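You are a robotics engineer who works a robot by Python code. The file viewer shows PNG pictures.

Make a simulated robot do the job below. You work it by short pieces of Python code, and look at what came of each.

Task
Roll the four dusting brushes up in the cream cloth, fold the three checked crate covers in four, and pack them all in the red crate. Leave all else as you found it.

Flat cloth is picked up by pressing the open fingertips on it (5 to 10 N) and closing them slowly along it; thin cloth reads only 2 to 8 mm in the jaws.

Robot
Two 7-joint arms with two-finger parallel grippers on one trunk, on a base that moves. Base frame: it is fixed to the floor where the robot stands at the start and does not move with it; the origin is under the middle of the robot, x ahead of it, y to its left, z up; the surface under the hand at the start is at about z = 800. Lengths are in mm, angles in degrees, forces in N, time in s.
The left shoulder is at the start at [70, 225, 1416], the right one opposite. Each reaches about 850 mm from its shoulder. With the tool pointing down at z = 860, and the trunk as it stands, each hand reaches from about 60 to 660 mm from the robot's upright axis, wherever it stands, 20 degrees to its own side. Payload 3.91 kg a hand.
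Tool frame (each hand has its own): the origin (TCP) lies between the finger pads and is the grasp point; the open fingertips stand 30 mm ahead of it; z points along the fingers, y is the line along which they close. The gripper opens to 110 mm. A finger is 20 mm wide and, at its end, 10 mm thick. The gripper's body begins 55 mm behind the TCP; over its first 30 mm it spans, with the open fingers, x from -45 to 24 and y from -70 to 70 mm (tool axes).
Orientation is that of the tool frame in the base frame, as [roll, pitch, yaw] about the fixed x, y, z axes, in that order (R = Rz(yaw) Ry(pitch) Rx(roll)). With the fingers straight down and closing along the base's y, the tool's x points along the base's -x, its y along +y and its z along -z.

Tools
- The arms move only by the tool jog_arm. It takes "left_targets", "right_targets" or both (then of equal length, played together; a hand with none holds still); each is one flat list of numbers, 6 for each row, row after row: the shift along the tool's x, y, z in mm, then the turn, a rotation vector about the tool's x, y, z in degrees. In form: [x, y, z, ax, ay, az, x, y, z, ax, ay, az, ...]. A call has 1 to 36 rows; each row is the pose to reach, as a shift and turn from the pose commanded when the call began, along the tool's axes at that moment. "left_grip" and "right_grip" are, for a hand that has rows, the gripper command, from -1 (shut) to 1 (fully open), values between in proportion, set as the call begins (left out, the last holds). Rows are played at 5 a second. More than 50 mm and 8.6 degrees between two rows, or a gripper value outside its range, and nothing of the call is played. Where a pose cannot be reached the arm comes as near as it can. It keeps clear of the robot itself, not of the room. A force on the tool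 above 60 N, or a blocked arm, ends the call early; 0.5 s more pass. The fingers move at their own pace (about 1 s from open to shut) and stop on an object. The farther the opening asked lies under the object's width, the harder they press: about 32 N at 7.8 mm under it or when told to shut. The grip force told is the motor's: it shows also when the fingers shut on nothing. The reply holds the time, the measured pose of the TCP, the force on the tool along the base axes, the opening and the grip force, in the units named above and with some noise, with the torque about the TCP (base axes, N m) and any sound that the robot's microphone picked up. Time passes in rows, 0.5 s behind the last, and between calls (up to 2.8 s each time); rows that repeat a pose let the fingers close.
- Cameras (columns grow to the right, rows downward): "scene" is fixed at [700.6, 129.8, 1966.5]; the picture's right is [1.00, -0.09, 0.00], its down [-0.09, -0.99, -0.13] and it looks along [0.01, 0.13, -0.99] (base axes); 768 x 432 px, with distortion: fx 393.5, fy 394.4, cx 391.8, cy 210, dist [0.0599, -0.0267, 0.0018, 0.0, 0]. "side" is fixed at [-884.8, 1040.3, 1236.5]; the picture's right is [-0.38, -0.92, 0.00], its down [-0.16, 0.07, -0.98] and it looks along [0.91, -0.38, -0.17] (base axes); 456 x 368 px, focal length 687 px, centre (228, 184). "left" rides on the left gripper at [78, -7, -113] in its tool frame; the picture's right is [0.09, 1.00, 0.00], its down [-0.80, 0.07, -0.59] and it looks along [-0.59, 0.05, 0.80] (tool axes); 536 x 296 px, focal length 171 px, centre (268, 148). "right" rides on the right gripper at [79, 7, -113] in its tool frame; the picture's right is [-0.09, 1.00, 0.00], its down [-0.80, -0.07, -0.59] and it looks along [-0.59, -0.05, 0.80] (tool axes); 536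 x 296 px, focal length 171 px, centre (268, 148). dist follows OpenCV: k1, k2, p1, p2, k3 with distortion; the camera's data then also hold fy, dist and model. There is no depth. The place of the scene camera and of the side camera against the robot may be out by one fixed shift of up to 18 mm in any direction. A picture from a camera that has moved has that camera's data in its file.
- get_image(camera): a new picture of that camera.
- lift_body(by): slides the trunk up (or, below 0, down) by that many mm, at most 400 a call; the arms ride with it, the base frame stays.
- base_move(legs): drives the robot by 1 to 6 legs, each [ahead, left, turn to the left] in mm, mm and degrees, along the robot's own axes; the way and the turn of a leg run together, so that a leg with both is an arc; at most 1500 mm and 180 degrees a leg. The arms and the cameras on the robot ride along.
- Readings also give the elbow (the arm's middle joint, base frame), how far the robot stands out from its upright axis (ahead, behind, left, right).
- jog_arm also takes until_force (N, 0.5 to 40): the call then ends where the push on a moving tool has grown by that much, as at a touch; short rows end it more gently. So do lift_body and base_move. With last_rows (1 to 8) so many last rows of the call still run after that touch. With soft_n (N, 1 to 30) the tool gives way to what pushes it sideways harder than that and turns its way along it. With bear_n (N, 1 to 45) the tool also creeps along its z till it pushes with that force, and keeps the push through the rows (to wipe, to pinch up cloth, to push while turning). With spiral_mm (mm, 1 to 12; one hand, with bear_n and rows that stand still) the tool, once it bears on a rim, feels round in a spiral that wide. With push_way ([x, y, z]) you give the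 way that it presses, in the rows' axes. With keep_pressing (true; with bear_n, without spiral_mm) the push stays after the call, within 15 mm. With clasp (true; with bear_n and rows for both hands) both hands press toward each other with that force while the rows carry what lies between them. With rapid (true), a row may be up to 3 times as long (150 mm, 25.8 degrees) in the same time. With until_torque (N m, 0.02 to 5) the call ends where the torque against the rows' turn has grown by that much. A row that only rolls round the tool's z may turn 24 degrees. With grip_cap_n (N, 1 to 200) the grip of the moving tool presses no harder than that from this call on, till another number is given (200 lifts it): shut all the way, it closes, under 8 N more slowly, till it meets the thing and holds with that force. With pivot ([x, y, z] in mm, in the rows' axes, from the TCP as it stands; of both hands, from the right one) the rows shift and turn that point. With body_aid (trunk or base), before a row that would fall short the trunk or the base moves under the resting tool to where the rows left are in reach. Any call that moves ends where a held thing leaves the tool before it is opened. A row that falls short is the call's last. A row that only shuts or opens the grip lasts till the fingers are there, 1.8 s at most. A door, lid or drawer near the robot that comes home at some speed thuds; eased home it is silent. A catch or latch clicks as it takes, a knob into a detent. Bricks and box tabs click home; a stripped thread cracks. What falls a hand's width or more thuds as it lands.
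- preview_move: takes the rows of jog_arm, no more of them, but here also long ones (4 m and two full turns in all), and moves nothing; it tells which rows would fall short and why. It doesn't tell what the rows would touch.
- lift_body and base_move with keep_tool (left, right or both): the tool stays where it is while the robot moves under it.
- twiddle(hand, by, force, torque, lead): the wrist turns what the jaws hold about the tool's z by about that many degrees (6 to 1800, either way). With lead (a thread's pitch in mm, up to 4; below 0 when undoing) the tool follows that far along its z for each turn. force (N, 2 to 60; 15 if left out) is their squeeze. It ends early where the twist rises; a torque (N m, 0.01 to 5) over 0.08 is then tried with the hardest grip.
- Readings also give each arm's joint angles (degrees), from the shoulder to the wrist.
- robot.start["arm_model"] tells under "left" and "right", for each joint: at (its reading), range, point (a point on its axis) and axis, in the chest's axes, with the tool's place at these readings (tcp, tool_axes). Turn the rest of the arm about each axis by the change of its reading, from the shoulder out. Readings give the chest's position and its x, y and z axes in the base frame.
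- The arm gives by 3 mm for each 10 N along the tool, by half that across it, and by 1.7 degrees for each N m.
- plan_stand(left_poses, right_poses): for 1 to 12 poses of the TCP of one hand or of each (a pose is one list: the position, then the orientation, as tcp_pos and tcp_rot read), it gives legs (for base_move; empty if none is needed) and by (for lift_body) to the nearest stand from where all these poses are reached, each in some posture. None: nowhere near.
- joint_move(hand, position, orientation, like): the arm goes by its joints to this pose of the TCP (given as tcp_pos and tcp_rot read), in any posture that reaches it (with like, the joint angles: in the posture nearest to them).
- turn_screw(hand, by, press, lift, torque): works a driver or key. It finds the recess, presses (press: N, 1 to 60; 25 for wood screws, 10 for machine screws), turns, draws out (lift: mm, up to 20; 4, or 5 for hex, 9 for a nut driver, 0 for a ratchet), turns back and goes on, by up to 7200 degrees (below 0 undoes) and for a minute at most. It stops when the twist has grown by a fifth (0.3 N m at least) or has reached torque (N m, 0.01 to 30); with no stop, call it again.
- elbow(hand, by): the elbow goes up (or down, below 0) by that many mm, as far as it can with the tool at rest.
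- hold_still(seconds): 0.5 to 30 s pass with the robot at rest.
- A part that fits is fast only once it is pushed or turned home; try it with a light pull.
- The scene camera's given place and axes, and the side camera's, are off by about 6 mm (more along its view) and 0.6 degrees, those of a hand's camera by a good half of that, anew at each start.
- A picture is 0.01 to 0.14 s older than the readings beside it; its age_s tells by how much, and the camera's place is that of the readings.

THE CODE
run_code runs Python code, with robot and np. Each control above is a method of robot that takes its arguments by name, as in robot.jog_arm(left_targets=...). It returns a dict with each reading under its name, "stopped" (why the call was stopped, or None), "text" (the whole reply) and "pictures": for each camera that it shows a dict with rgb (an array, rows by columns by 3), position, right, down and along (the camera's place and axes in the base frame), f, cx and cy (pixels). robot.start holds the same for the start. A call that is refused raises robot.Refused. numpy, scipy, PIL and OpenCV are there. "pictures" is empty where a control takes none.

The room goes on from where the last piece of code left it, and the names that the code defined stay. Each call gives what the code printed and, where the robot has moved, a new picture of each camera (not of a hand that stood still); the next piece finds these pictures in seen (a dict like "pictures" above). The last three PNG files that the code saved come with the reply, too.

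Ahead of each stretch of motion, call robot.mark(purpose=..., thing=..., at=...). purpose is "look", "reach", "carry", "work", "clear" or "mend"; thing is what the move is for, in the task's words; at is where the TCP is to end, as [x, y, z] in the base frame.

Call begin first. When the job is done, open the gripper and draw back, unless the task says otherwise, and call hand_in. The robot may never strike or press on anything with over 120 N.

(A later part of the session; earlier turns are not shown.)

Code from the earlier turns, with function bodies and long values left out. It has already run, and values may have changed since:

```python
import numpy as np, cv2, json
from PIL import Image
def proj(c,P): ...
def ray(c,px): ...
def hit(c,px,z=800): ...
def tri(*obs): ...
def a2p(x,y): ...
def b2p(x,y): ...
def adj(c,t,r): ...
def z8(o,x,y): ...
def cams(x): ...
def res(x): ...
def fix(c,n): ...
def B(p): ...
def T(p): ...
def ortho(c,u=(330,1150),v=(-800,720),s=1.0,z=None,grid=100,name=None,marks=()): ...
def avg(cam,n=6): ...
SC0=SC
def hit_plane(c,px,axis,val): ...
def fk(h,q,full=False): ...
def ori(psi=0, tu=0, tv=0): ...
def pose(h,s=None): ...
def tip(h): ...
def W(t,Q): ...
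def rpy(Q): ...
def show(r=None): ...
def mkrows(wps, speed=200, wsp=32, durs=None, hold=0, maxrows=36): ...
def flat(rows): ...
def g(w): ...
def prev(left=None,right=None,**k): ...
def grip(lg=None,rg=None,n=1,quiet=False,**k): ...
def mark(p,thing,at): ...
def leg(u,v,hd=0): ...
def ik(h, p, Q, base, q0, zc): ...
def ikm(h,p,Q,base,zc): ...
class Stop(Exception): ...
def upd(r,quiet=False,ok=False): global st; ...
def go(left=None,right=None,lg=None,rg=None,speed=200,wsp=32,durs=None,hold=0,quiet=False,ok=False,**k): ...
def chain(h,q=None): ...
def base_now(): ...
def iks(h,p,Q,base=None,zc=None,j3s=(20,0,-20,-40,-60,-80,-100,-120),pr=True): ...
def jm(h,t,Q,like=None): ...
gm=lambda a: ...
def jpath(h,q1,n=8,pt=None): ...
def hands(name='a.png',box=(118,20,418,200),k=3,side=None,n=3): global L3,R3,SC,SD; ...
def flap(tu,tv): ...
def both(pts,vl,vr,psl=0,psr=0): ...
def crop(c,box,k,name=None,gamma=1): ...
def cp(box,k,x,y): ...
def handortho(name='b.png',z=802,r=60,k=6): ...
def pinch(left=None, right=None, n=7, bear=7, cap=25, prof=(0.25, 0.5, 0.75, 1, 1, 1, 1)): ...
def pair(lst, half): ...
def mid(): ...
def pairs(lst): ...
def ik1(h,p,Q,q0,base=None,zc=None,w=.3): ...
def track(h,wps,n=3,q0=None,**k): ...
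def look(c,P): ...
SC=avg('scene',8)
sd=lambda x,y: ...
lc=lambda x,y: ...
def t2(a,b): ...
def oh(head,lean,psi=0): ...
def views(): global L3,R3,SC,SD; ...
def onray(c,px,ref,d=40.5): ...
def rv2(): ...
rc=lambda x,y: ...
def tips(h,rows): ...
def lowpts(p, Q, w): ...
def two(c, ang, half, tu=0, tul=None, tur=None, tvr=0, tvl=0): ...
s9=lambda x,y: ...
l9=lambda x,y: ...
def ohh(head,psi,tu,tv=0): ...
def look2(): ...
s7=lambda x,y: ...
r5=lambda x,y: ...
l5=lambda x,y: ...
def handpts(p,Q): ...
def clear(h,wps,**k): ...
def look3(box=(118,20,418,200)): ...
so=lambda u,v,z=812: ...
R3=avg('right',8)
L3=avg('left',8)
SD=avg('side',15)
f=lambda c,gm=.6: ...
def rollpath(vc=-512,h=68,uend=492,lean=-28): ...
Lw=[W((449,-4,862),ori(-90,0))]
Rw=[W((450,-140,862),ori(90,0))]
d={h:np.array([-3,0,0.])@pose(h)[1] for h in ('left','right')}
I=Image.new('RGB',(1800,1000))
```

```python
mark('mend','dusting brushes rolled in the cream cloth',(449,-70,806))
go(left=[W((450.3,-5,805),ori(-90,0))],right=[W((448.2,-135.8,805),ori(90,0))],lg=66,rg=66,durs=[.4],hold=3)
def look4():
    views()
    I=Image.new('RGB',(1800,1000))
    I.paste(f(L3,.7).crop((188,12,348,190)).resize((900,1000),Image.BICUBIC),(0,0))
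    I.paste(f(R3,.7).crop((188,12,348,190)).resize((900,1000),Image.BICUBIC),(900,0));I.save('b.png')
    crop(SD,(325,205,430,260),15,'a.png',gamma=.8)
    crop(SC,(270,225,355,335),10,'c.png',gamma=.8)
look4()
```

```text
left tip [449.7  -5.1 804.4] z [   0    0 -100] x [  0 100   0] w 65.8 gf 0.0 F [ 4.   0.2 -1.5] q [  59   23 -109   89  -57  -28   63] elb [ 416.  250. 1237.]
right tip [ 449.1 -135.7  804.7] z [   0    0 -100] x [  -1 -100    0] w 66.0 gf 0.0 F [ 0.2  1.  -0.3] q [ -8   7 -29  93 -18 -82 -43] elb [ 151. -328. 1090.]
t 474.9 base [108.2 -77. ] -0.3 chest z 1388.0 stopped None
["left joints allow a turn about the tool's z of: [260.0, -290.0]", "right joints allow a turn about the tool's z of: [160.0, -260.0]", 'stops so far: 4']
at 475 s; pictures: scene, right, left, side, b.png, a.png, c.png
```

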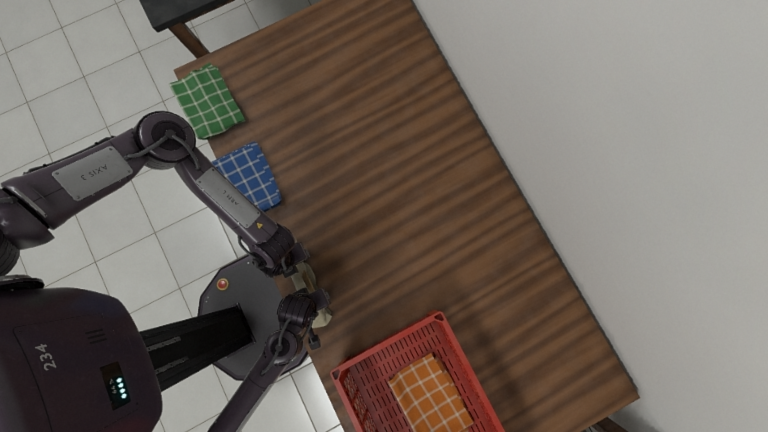

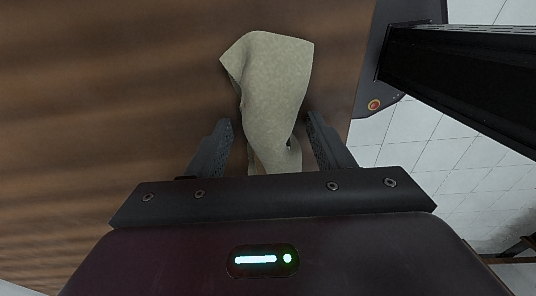

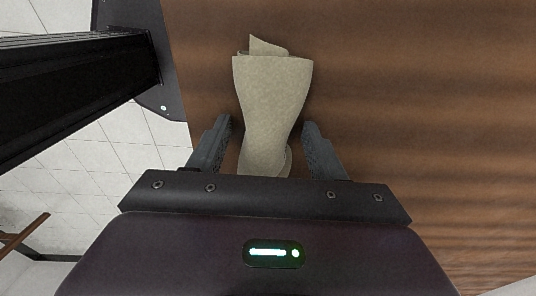

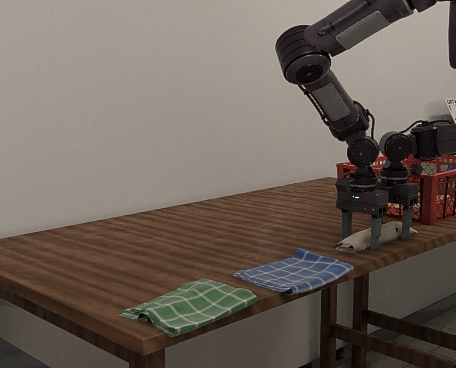

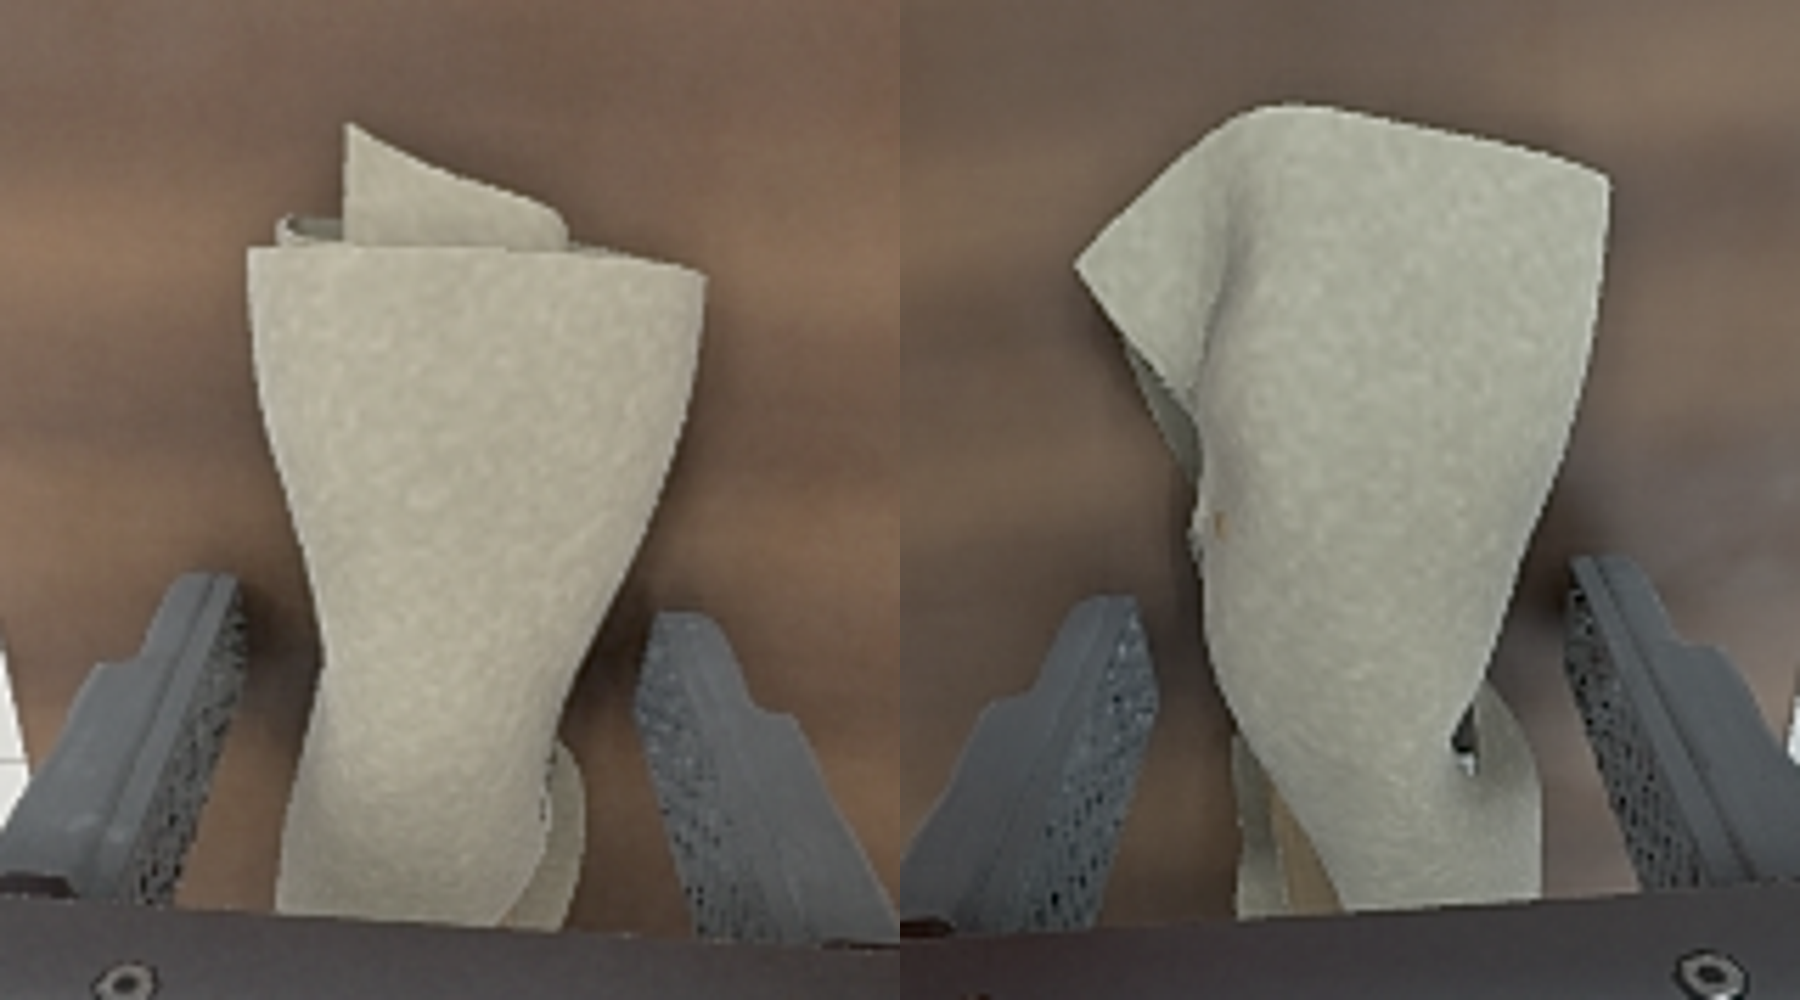

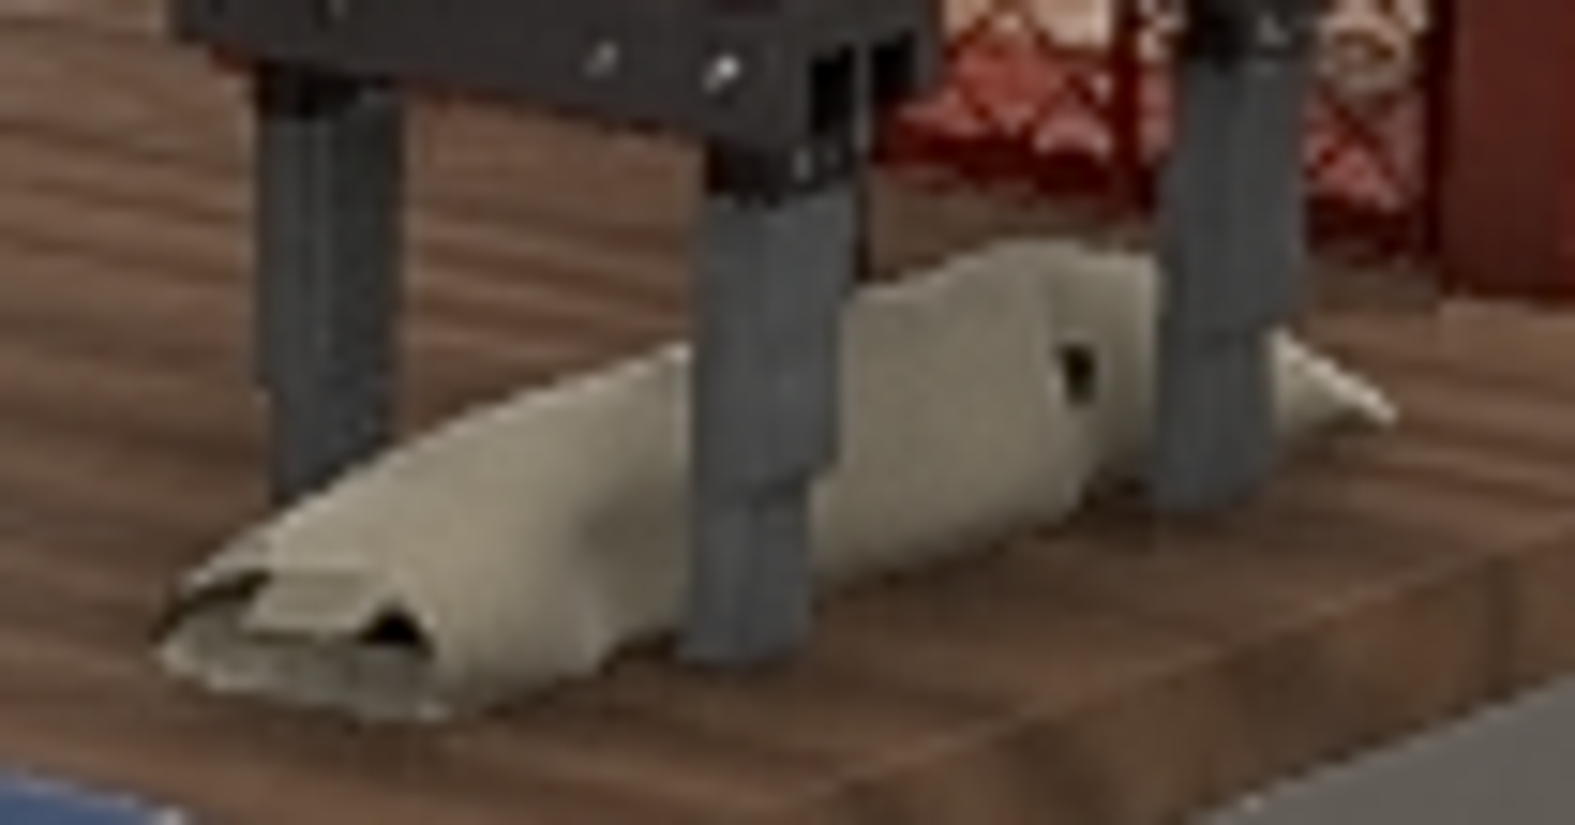

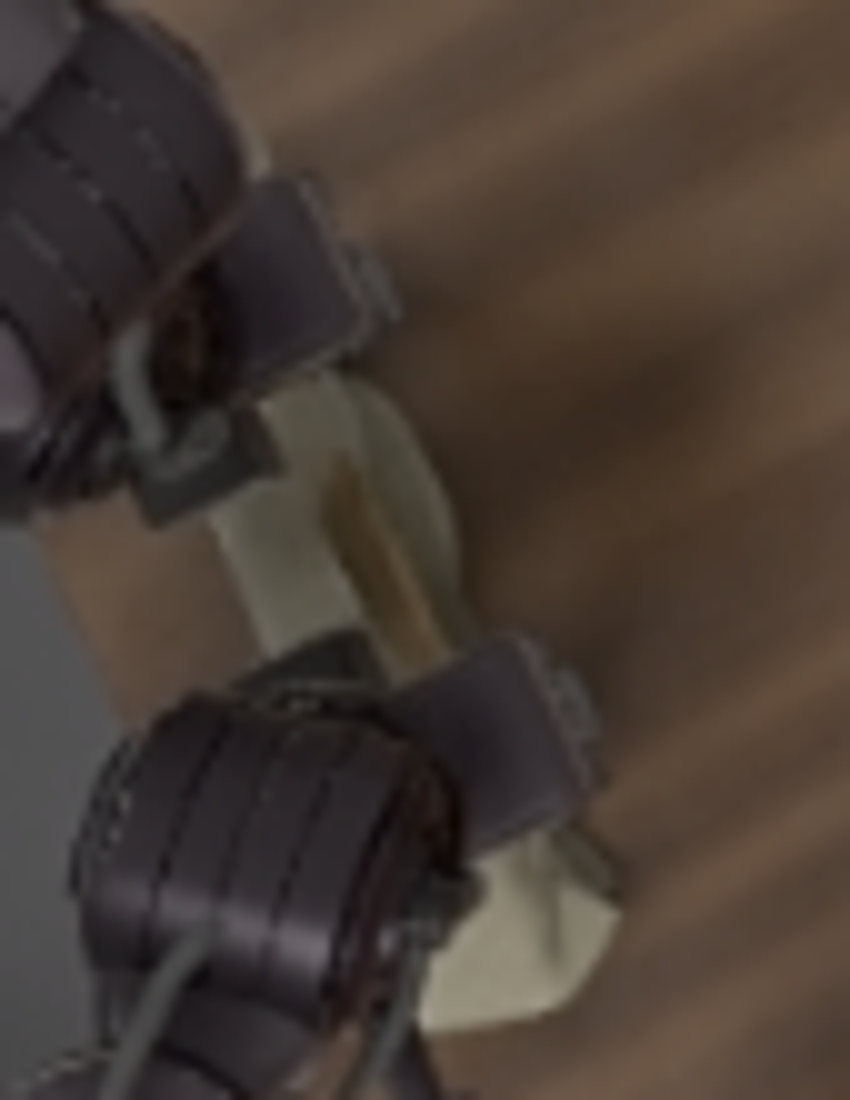

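```python
mark('mend','dusting brushes rolled in the cream cloth',(450,-75,880))
go(left=[W((450,-3,850),ori(-90,0)),W((462,5,875),ori(-90,8,-8))],right=[W((450,-138,850),ori(90,0)),W((462,-160,875),ori(90,8,8))],speed=120)
views()
I=Image.new('RGB',(1800,1400))
for i,c in enumerate((L3,R3)):
    I.paste(Image.fromarray((255*(np.array(ortho(c,(400,510),(-220,80),6,z=828,grid=20))/255.)**.75).astype('u1')),(0,i*700))
I.save('b.png')
ortho(SC,(400,510),(-220,80),6,z=828,grid=20,name='c.png')
crop(SD,(325,205,430,260),15,'a.png',gamma=.8)
```

```text
left tip [460.8   4.4 874.9] z [ 13 -14 -98] x [  2  99 -13] w 65.8 gf 0.0 F [ 2.1 -0.2  0.7] q [  65   38 -108  109  -52  -33   61] elb [ 401.  315. 1276.]
right tip [ 462.1 -159.7  875.3] z [ 14  14 -98] x [  2 -99 -13] w 66.0 gf 0.1 F [ 1.   2.5 -0.9] q [-19   3 -15 111 -24 -82 -51] elb [  95. -313. 1098.]
t 477.3 base [108.2 -77. ] -0.3 chest z 1387.4 stopped None
["left joints allow a turn about the tool's z of: [250.0, -300.0]", "right joints allow a turn about the tool's z of: [160.0, -220.0]", 'stops so far: 4']
at 477 s; pictures: scene, right, left, side, b.png, c.png, a.png
```

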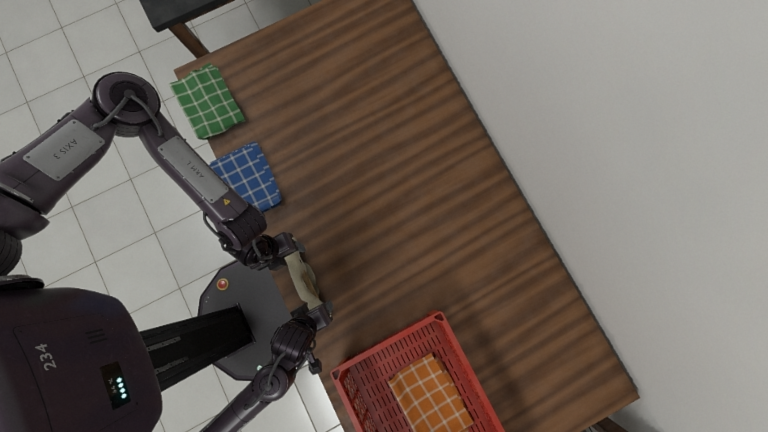

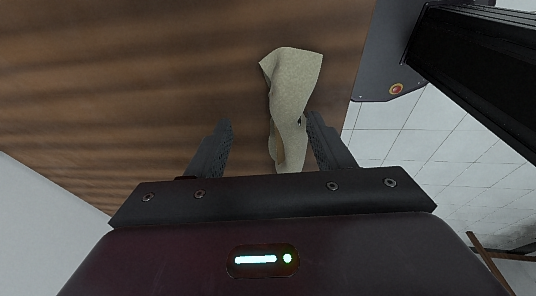

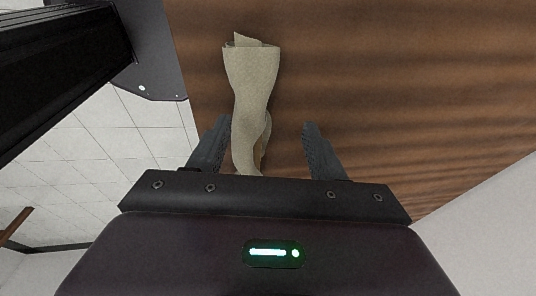

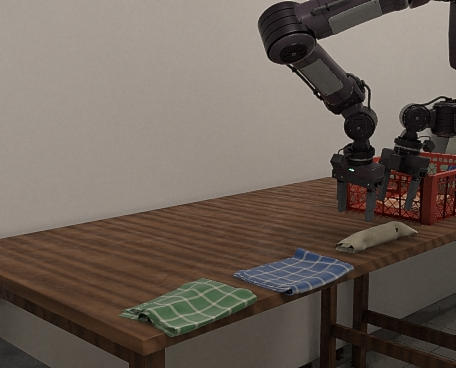

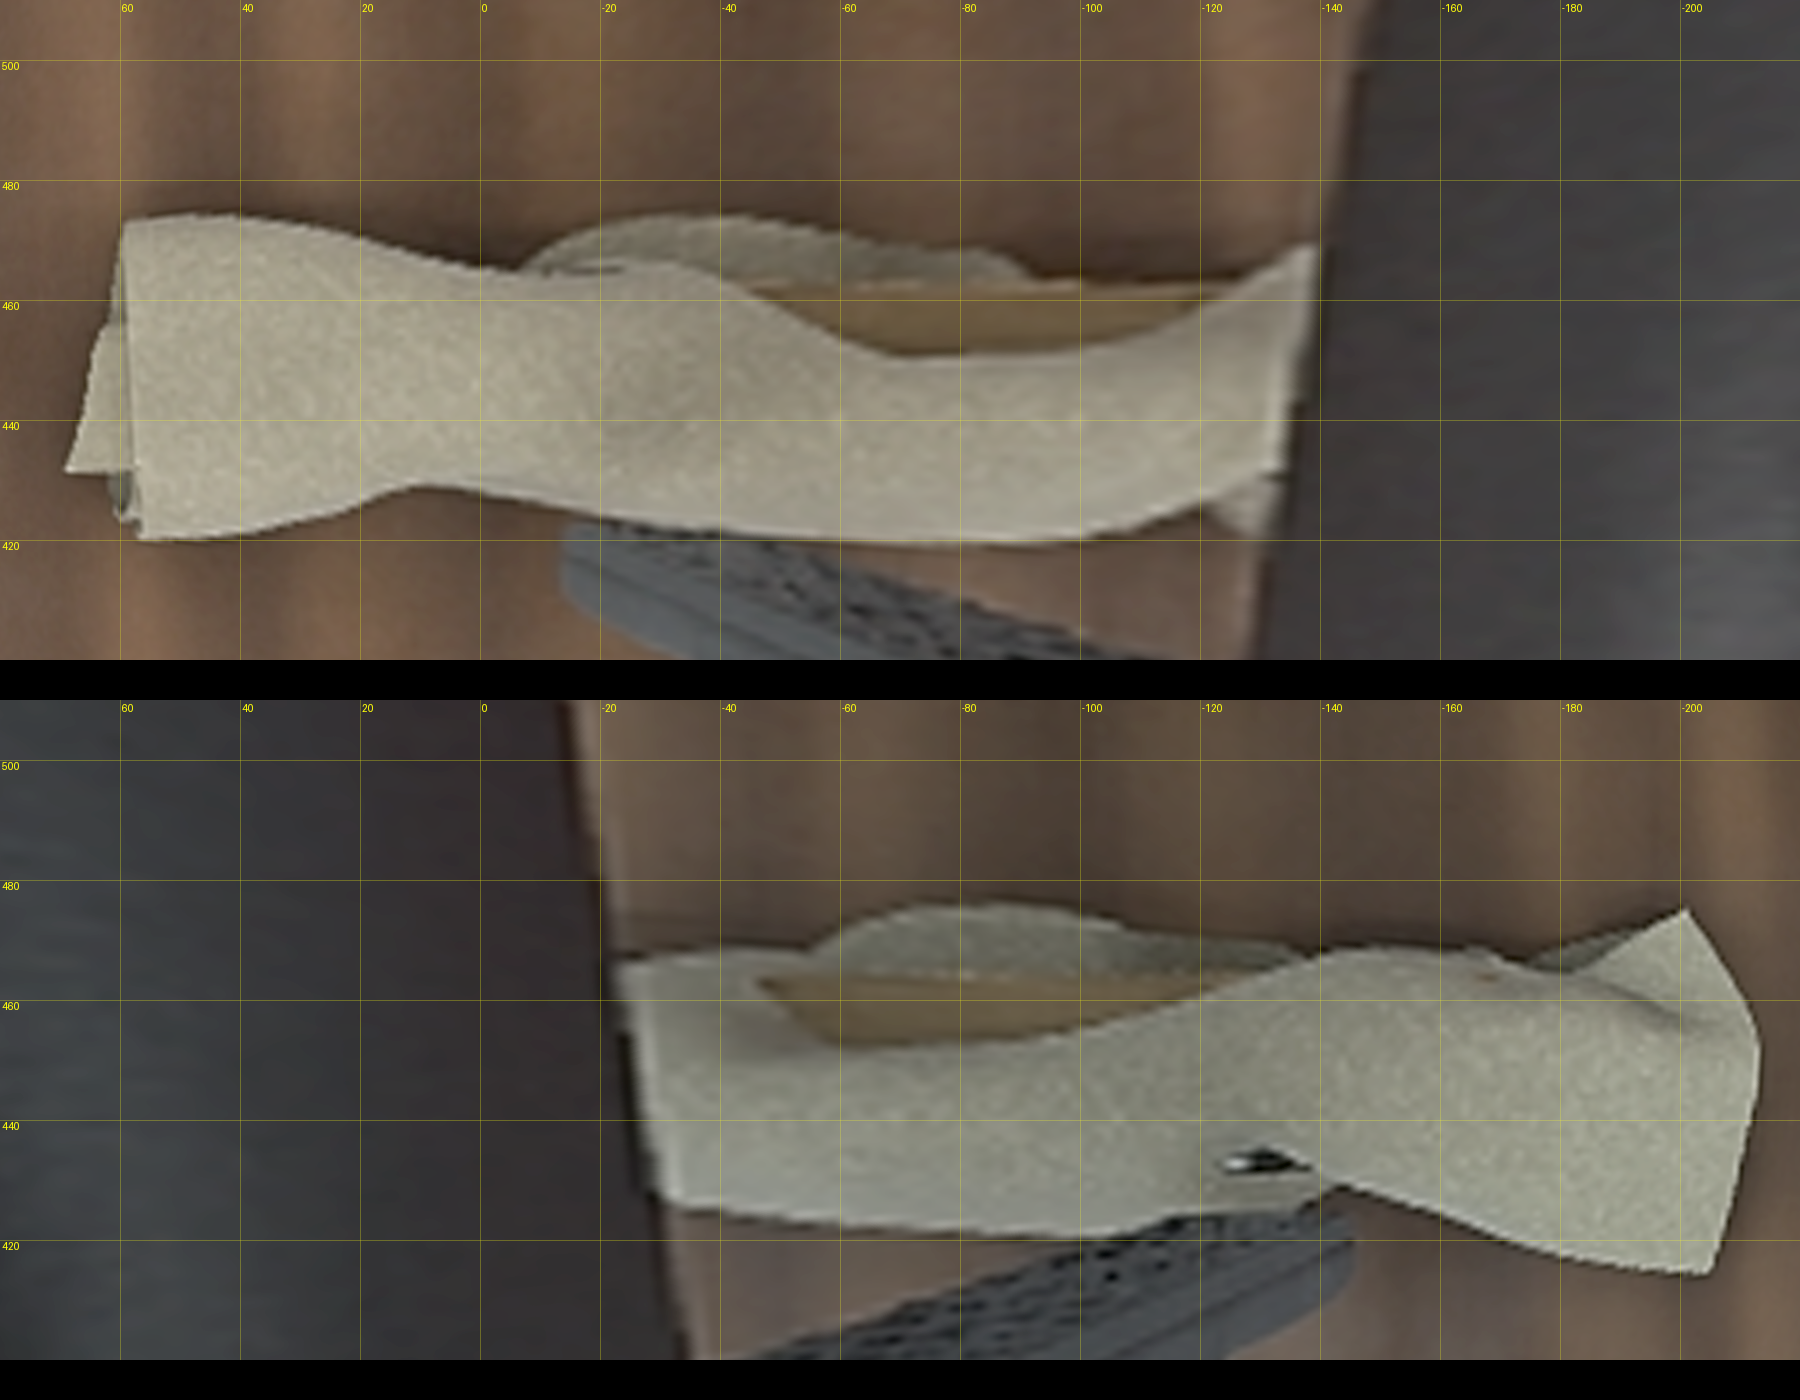

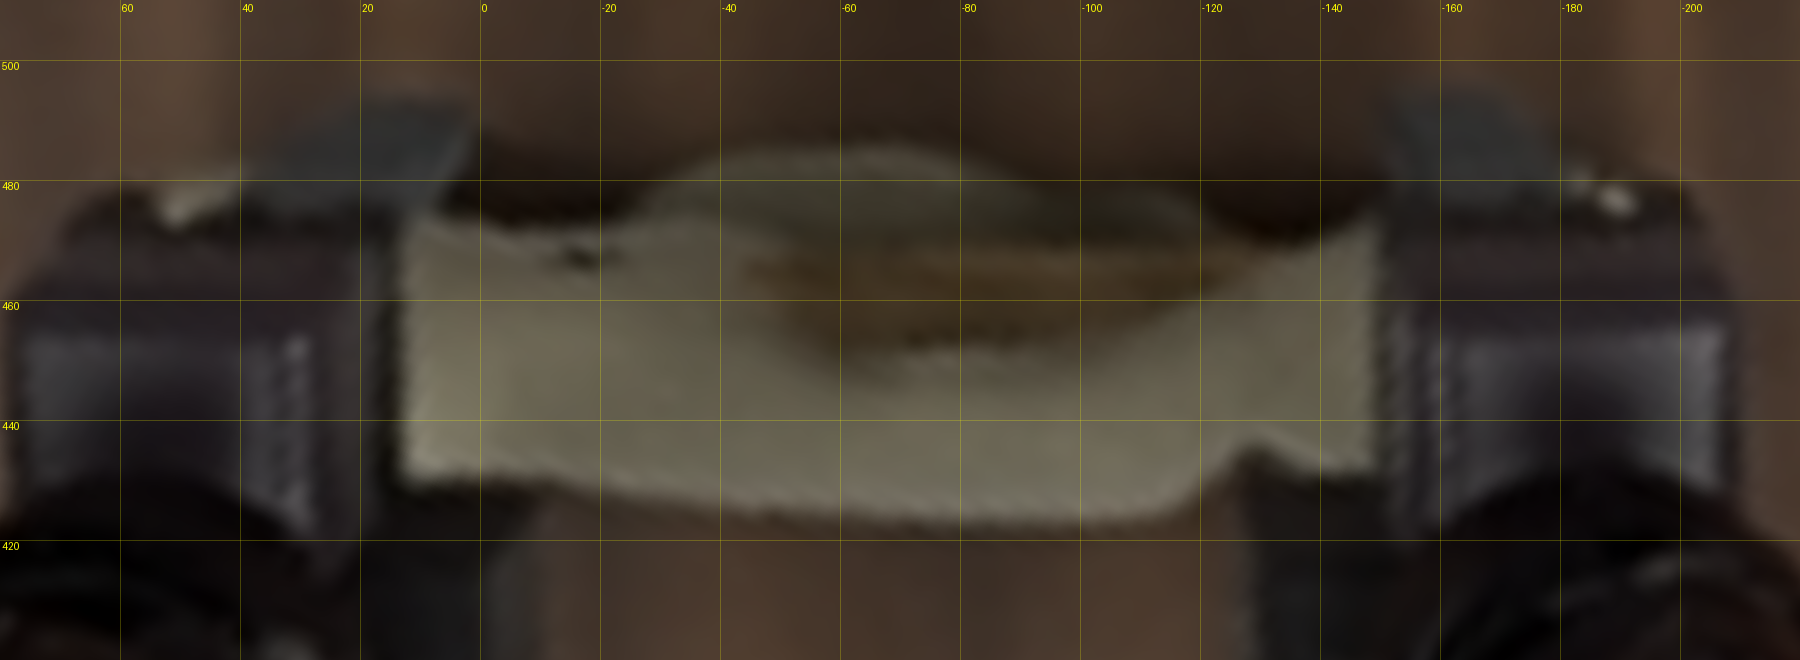

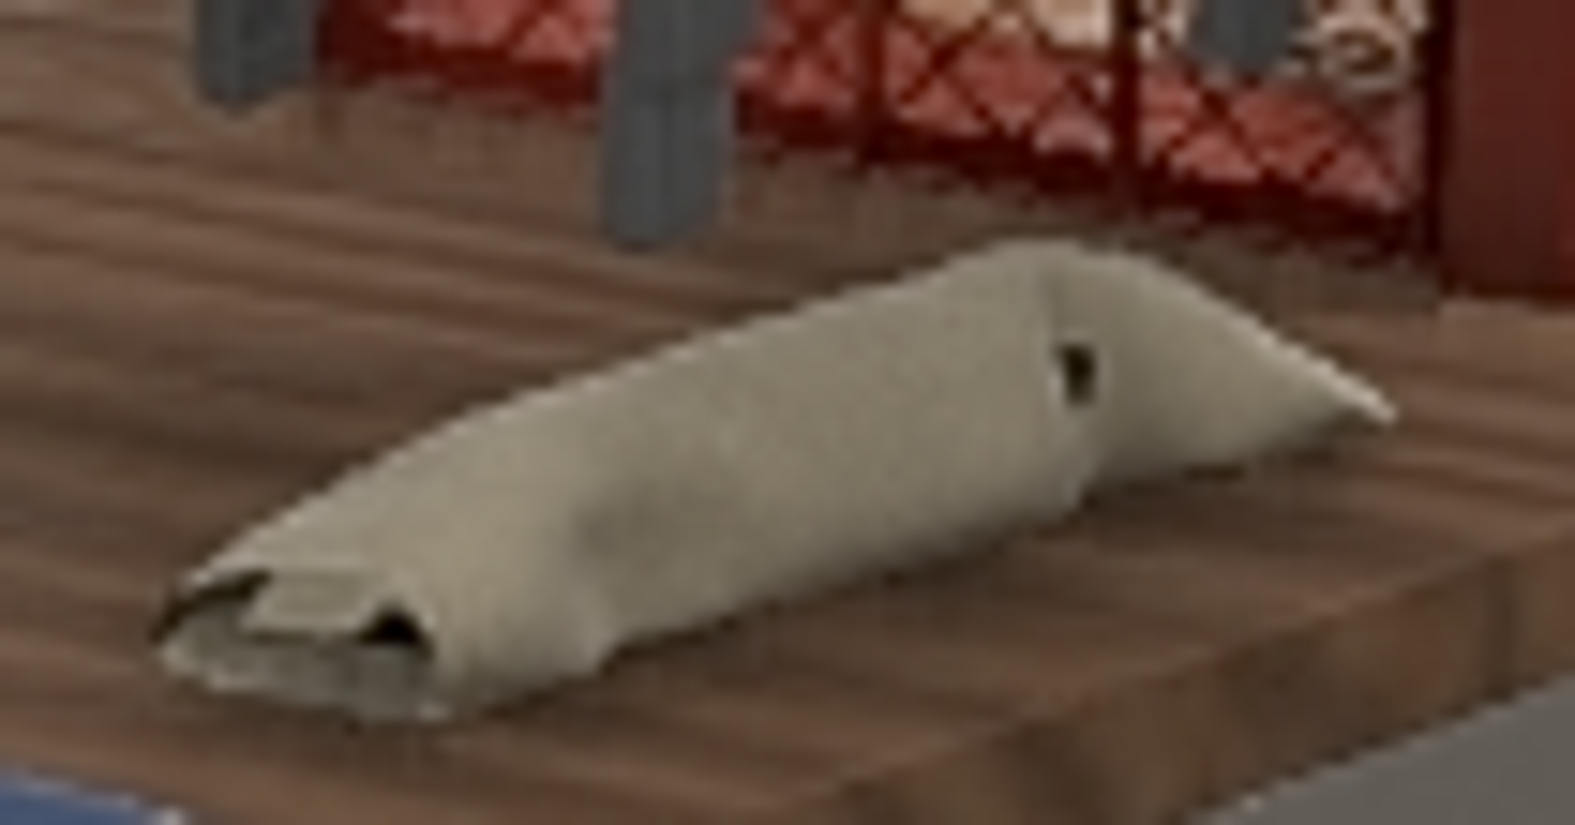

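```python
ortho(SC0,(380,1130),(-560,420),1.5,z=802,grid=50,name='o.png')
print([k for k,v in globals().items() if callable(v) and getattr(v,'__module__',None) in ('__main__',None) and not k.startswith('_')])
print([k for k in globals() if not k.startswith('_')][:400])
```

```text
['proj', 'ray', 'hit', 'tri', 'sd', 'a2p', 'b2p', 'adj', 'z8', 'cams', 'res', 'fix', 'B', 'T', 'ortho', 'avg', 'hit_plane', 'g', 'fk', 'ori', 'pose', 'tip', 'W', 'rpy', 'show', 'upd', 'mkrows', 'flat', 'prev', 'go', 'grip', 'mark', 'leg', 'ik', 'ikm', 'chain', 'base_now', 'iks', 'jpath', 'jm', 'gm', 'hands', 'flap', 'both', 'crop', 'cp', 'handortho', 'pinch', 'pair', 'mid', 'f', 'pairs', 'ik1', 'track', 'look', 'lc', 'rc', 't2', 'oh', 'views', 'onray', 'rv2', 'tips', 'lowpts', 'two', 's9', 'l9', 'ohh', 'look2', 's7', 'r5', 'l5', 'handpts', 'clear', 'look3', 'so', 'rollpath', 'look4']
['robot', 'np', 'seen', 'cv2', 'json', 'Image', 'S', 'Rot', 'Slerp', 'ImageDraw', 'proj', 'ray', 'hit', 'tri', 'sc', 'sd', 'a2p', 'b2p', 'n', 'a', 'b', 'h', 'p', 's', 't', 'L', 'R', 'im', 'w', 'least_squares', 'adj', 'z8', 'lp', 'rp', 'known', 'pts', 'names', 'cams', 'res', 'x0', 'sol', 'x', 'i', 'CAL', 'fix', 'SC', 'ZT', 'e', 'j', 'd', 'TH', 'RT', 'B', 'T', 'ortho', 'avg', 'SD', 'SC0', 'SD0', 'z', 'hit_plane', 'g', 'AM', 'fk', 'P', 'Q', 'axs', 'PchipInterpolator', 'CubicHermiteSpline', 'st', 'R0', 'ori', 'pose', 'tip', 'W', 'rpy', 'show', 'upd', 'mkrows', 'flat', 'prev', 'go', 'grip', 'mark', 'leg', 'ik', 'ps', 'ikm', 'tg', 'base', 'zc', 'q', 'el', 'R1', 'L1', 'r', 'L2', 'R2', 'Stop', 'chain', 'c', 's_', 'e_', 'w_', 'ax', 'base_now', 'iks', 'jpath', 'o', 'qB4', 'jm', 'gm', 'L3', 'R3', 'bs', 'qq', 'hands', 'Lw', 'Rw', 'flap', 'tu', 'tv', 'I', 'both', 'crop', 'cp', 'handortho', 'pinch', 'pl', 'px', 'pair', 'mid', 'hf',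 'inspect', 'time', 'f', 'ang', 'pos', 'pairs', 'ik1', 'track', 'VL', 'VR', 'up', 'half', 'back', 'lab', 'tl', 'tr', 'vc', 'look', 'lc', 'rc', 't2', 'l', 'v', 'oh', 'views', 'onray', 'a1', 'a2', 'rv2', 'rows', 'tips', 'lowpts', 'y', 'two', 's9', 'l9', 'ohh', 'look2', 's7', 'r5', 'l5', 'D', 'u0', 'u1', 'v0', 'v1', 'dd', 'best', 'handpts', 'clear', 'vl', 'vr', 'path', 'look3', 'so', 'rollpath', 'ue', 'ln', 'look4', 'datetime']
at 477 s; pictures: o.png
```

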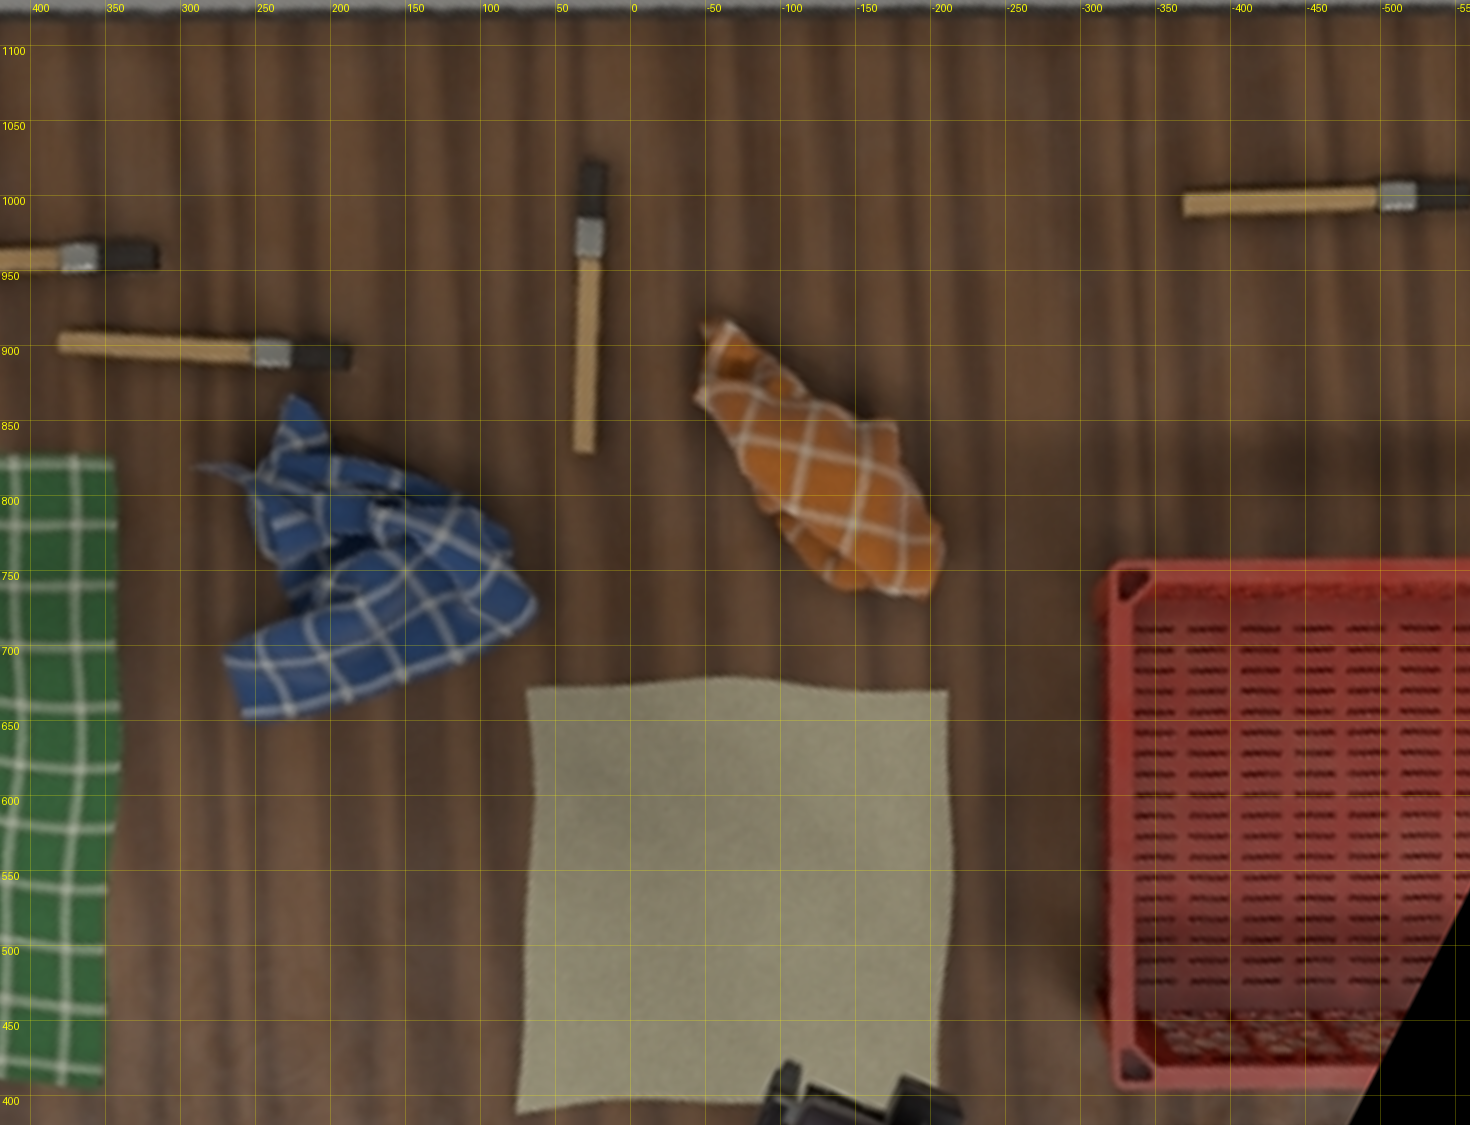

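```python
mark('mend','dusting brushes rolled in the cream cloth',(447,-73,807))
go(left=[W((447,-2,845),ori(-90,0)),W((447,-2,806.5),ori(-90,0))],right=[W((449,-146,845),ori(90,0)),W((449,-144,806),ori(90,0))],lg=62,rg=62,speed=110,quiet=True)
grip(lg=30,rg=30,n=4,grip_cap_n=6)
look4()
```

```text
left tip [448.6  -1.7 806.4] z [   1    0 -100] x [  0 100   0] w 33.4 gf 4.9 F [ 1.1 -1.4  2.7] q [  60   24 -110   90  -57  -28   63] elb [ 416.  252. 1240.]
right tip [ 448.3 -143.9  805.8] z [   0    1 -100] x [   1 -100   -1] w 32.3 gf 8.2 F [-0.5 -0.9 -0.2] q [ -9   7 -28  94 -19 -82 -44] elb [ 146. -330. 1090.]
t 482.7 base [108.1 -77. ] -0.3 chest z 1388.1 stopped None
["left joints allow a turn about the tool's z of: [260.0, -290.0]", "right joints allow a turn about the tool's z of: [160.0, -260.0]", 'stops so far: 4']
at 486 s; pictures: scene, right, left, side, b.png, a.png, c.png
```

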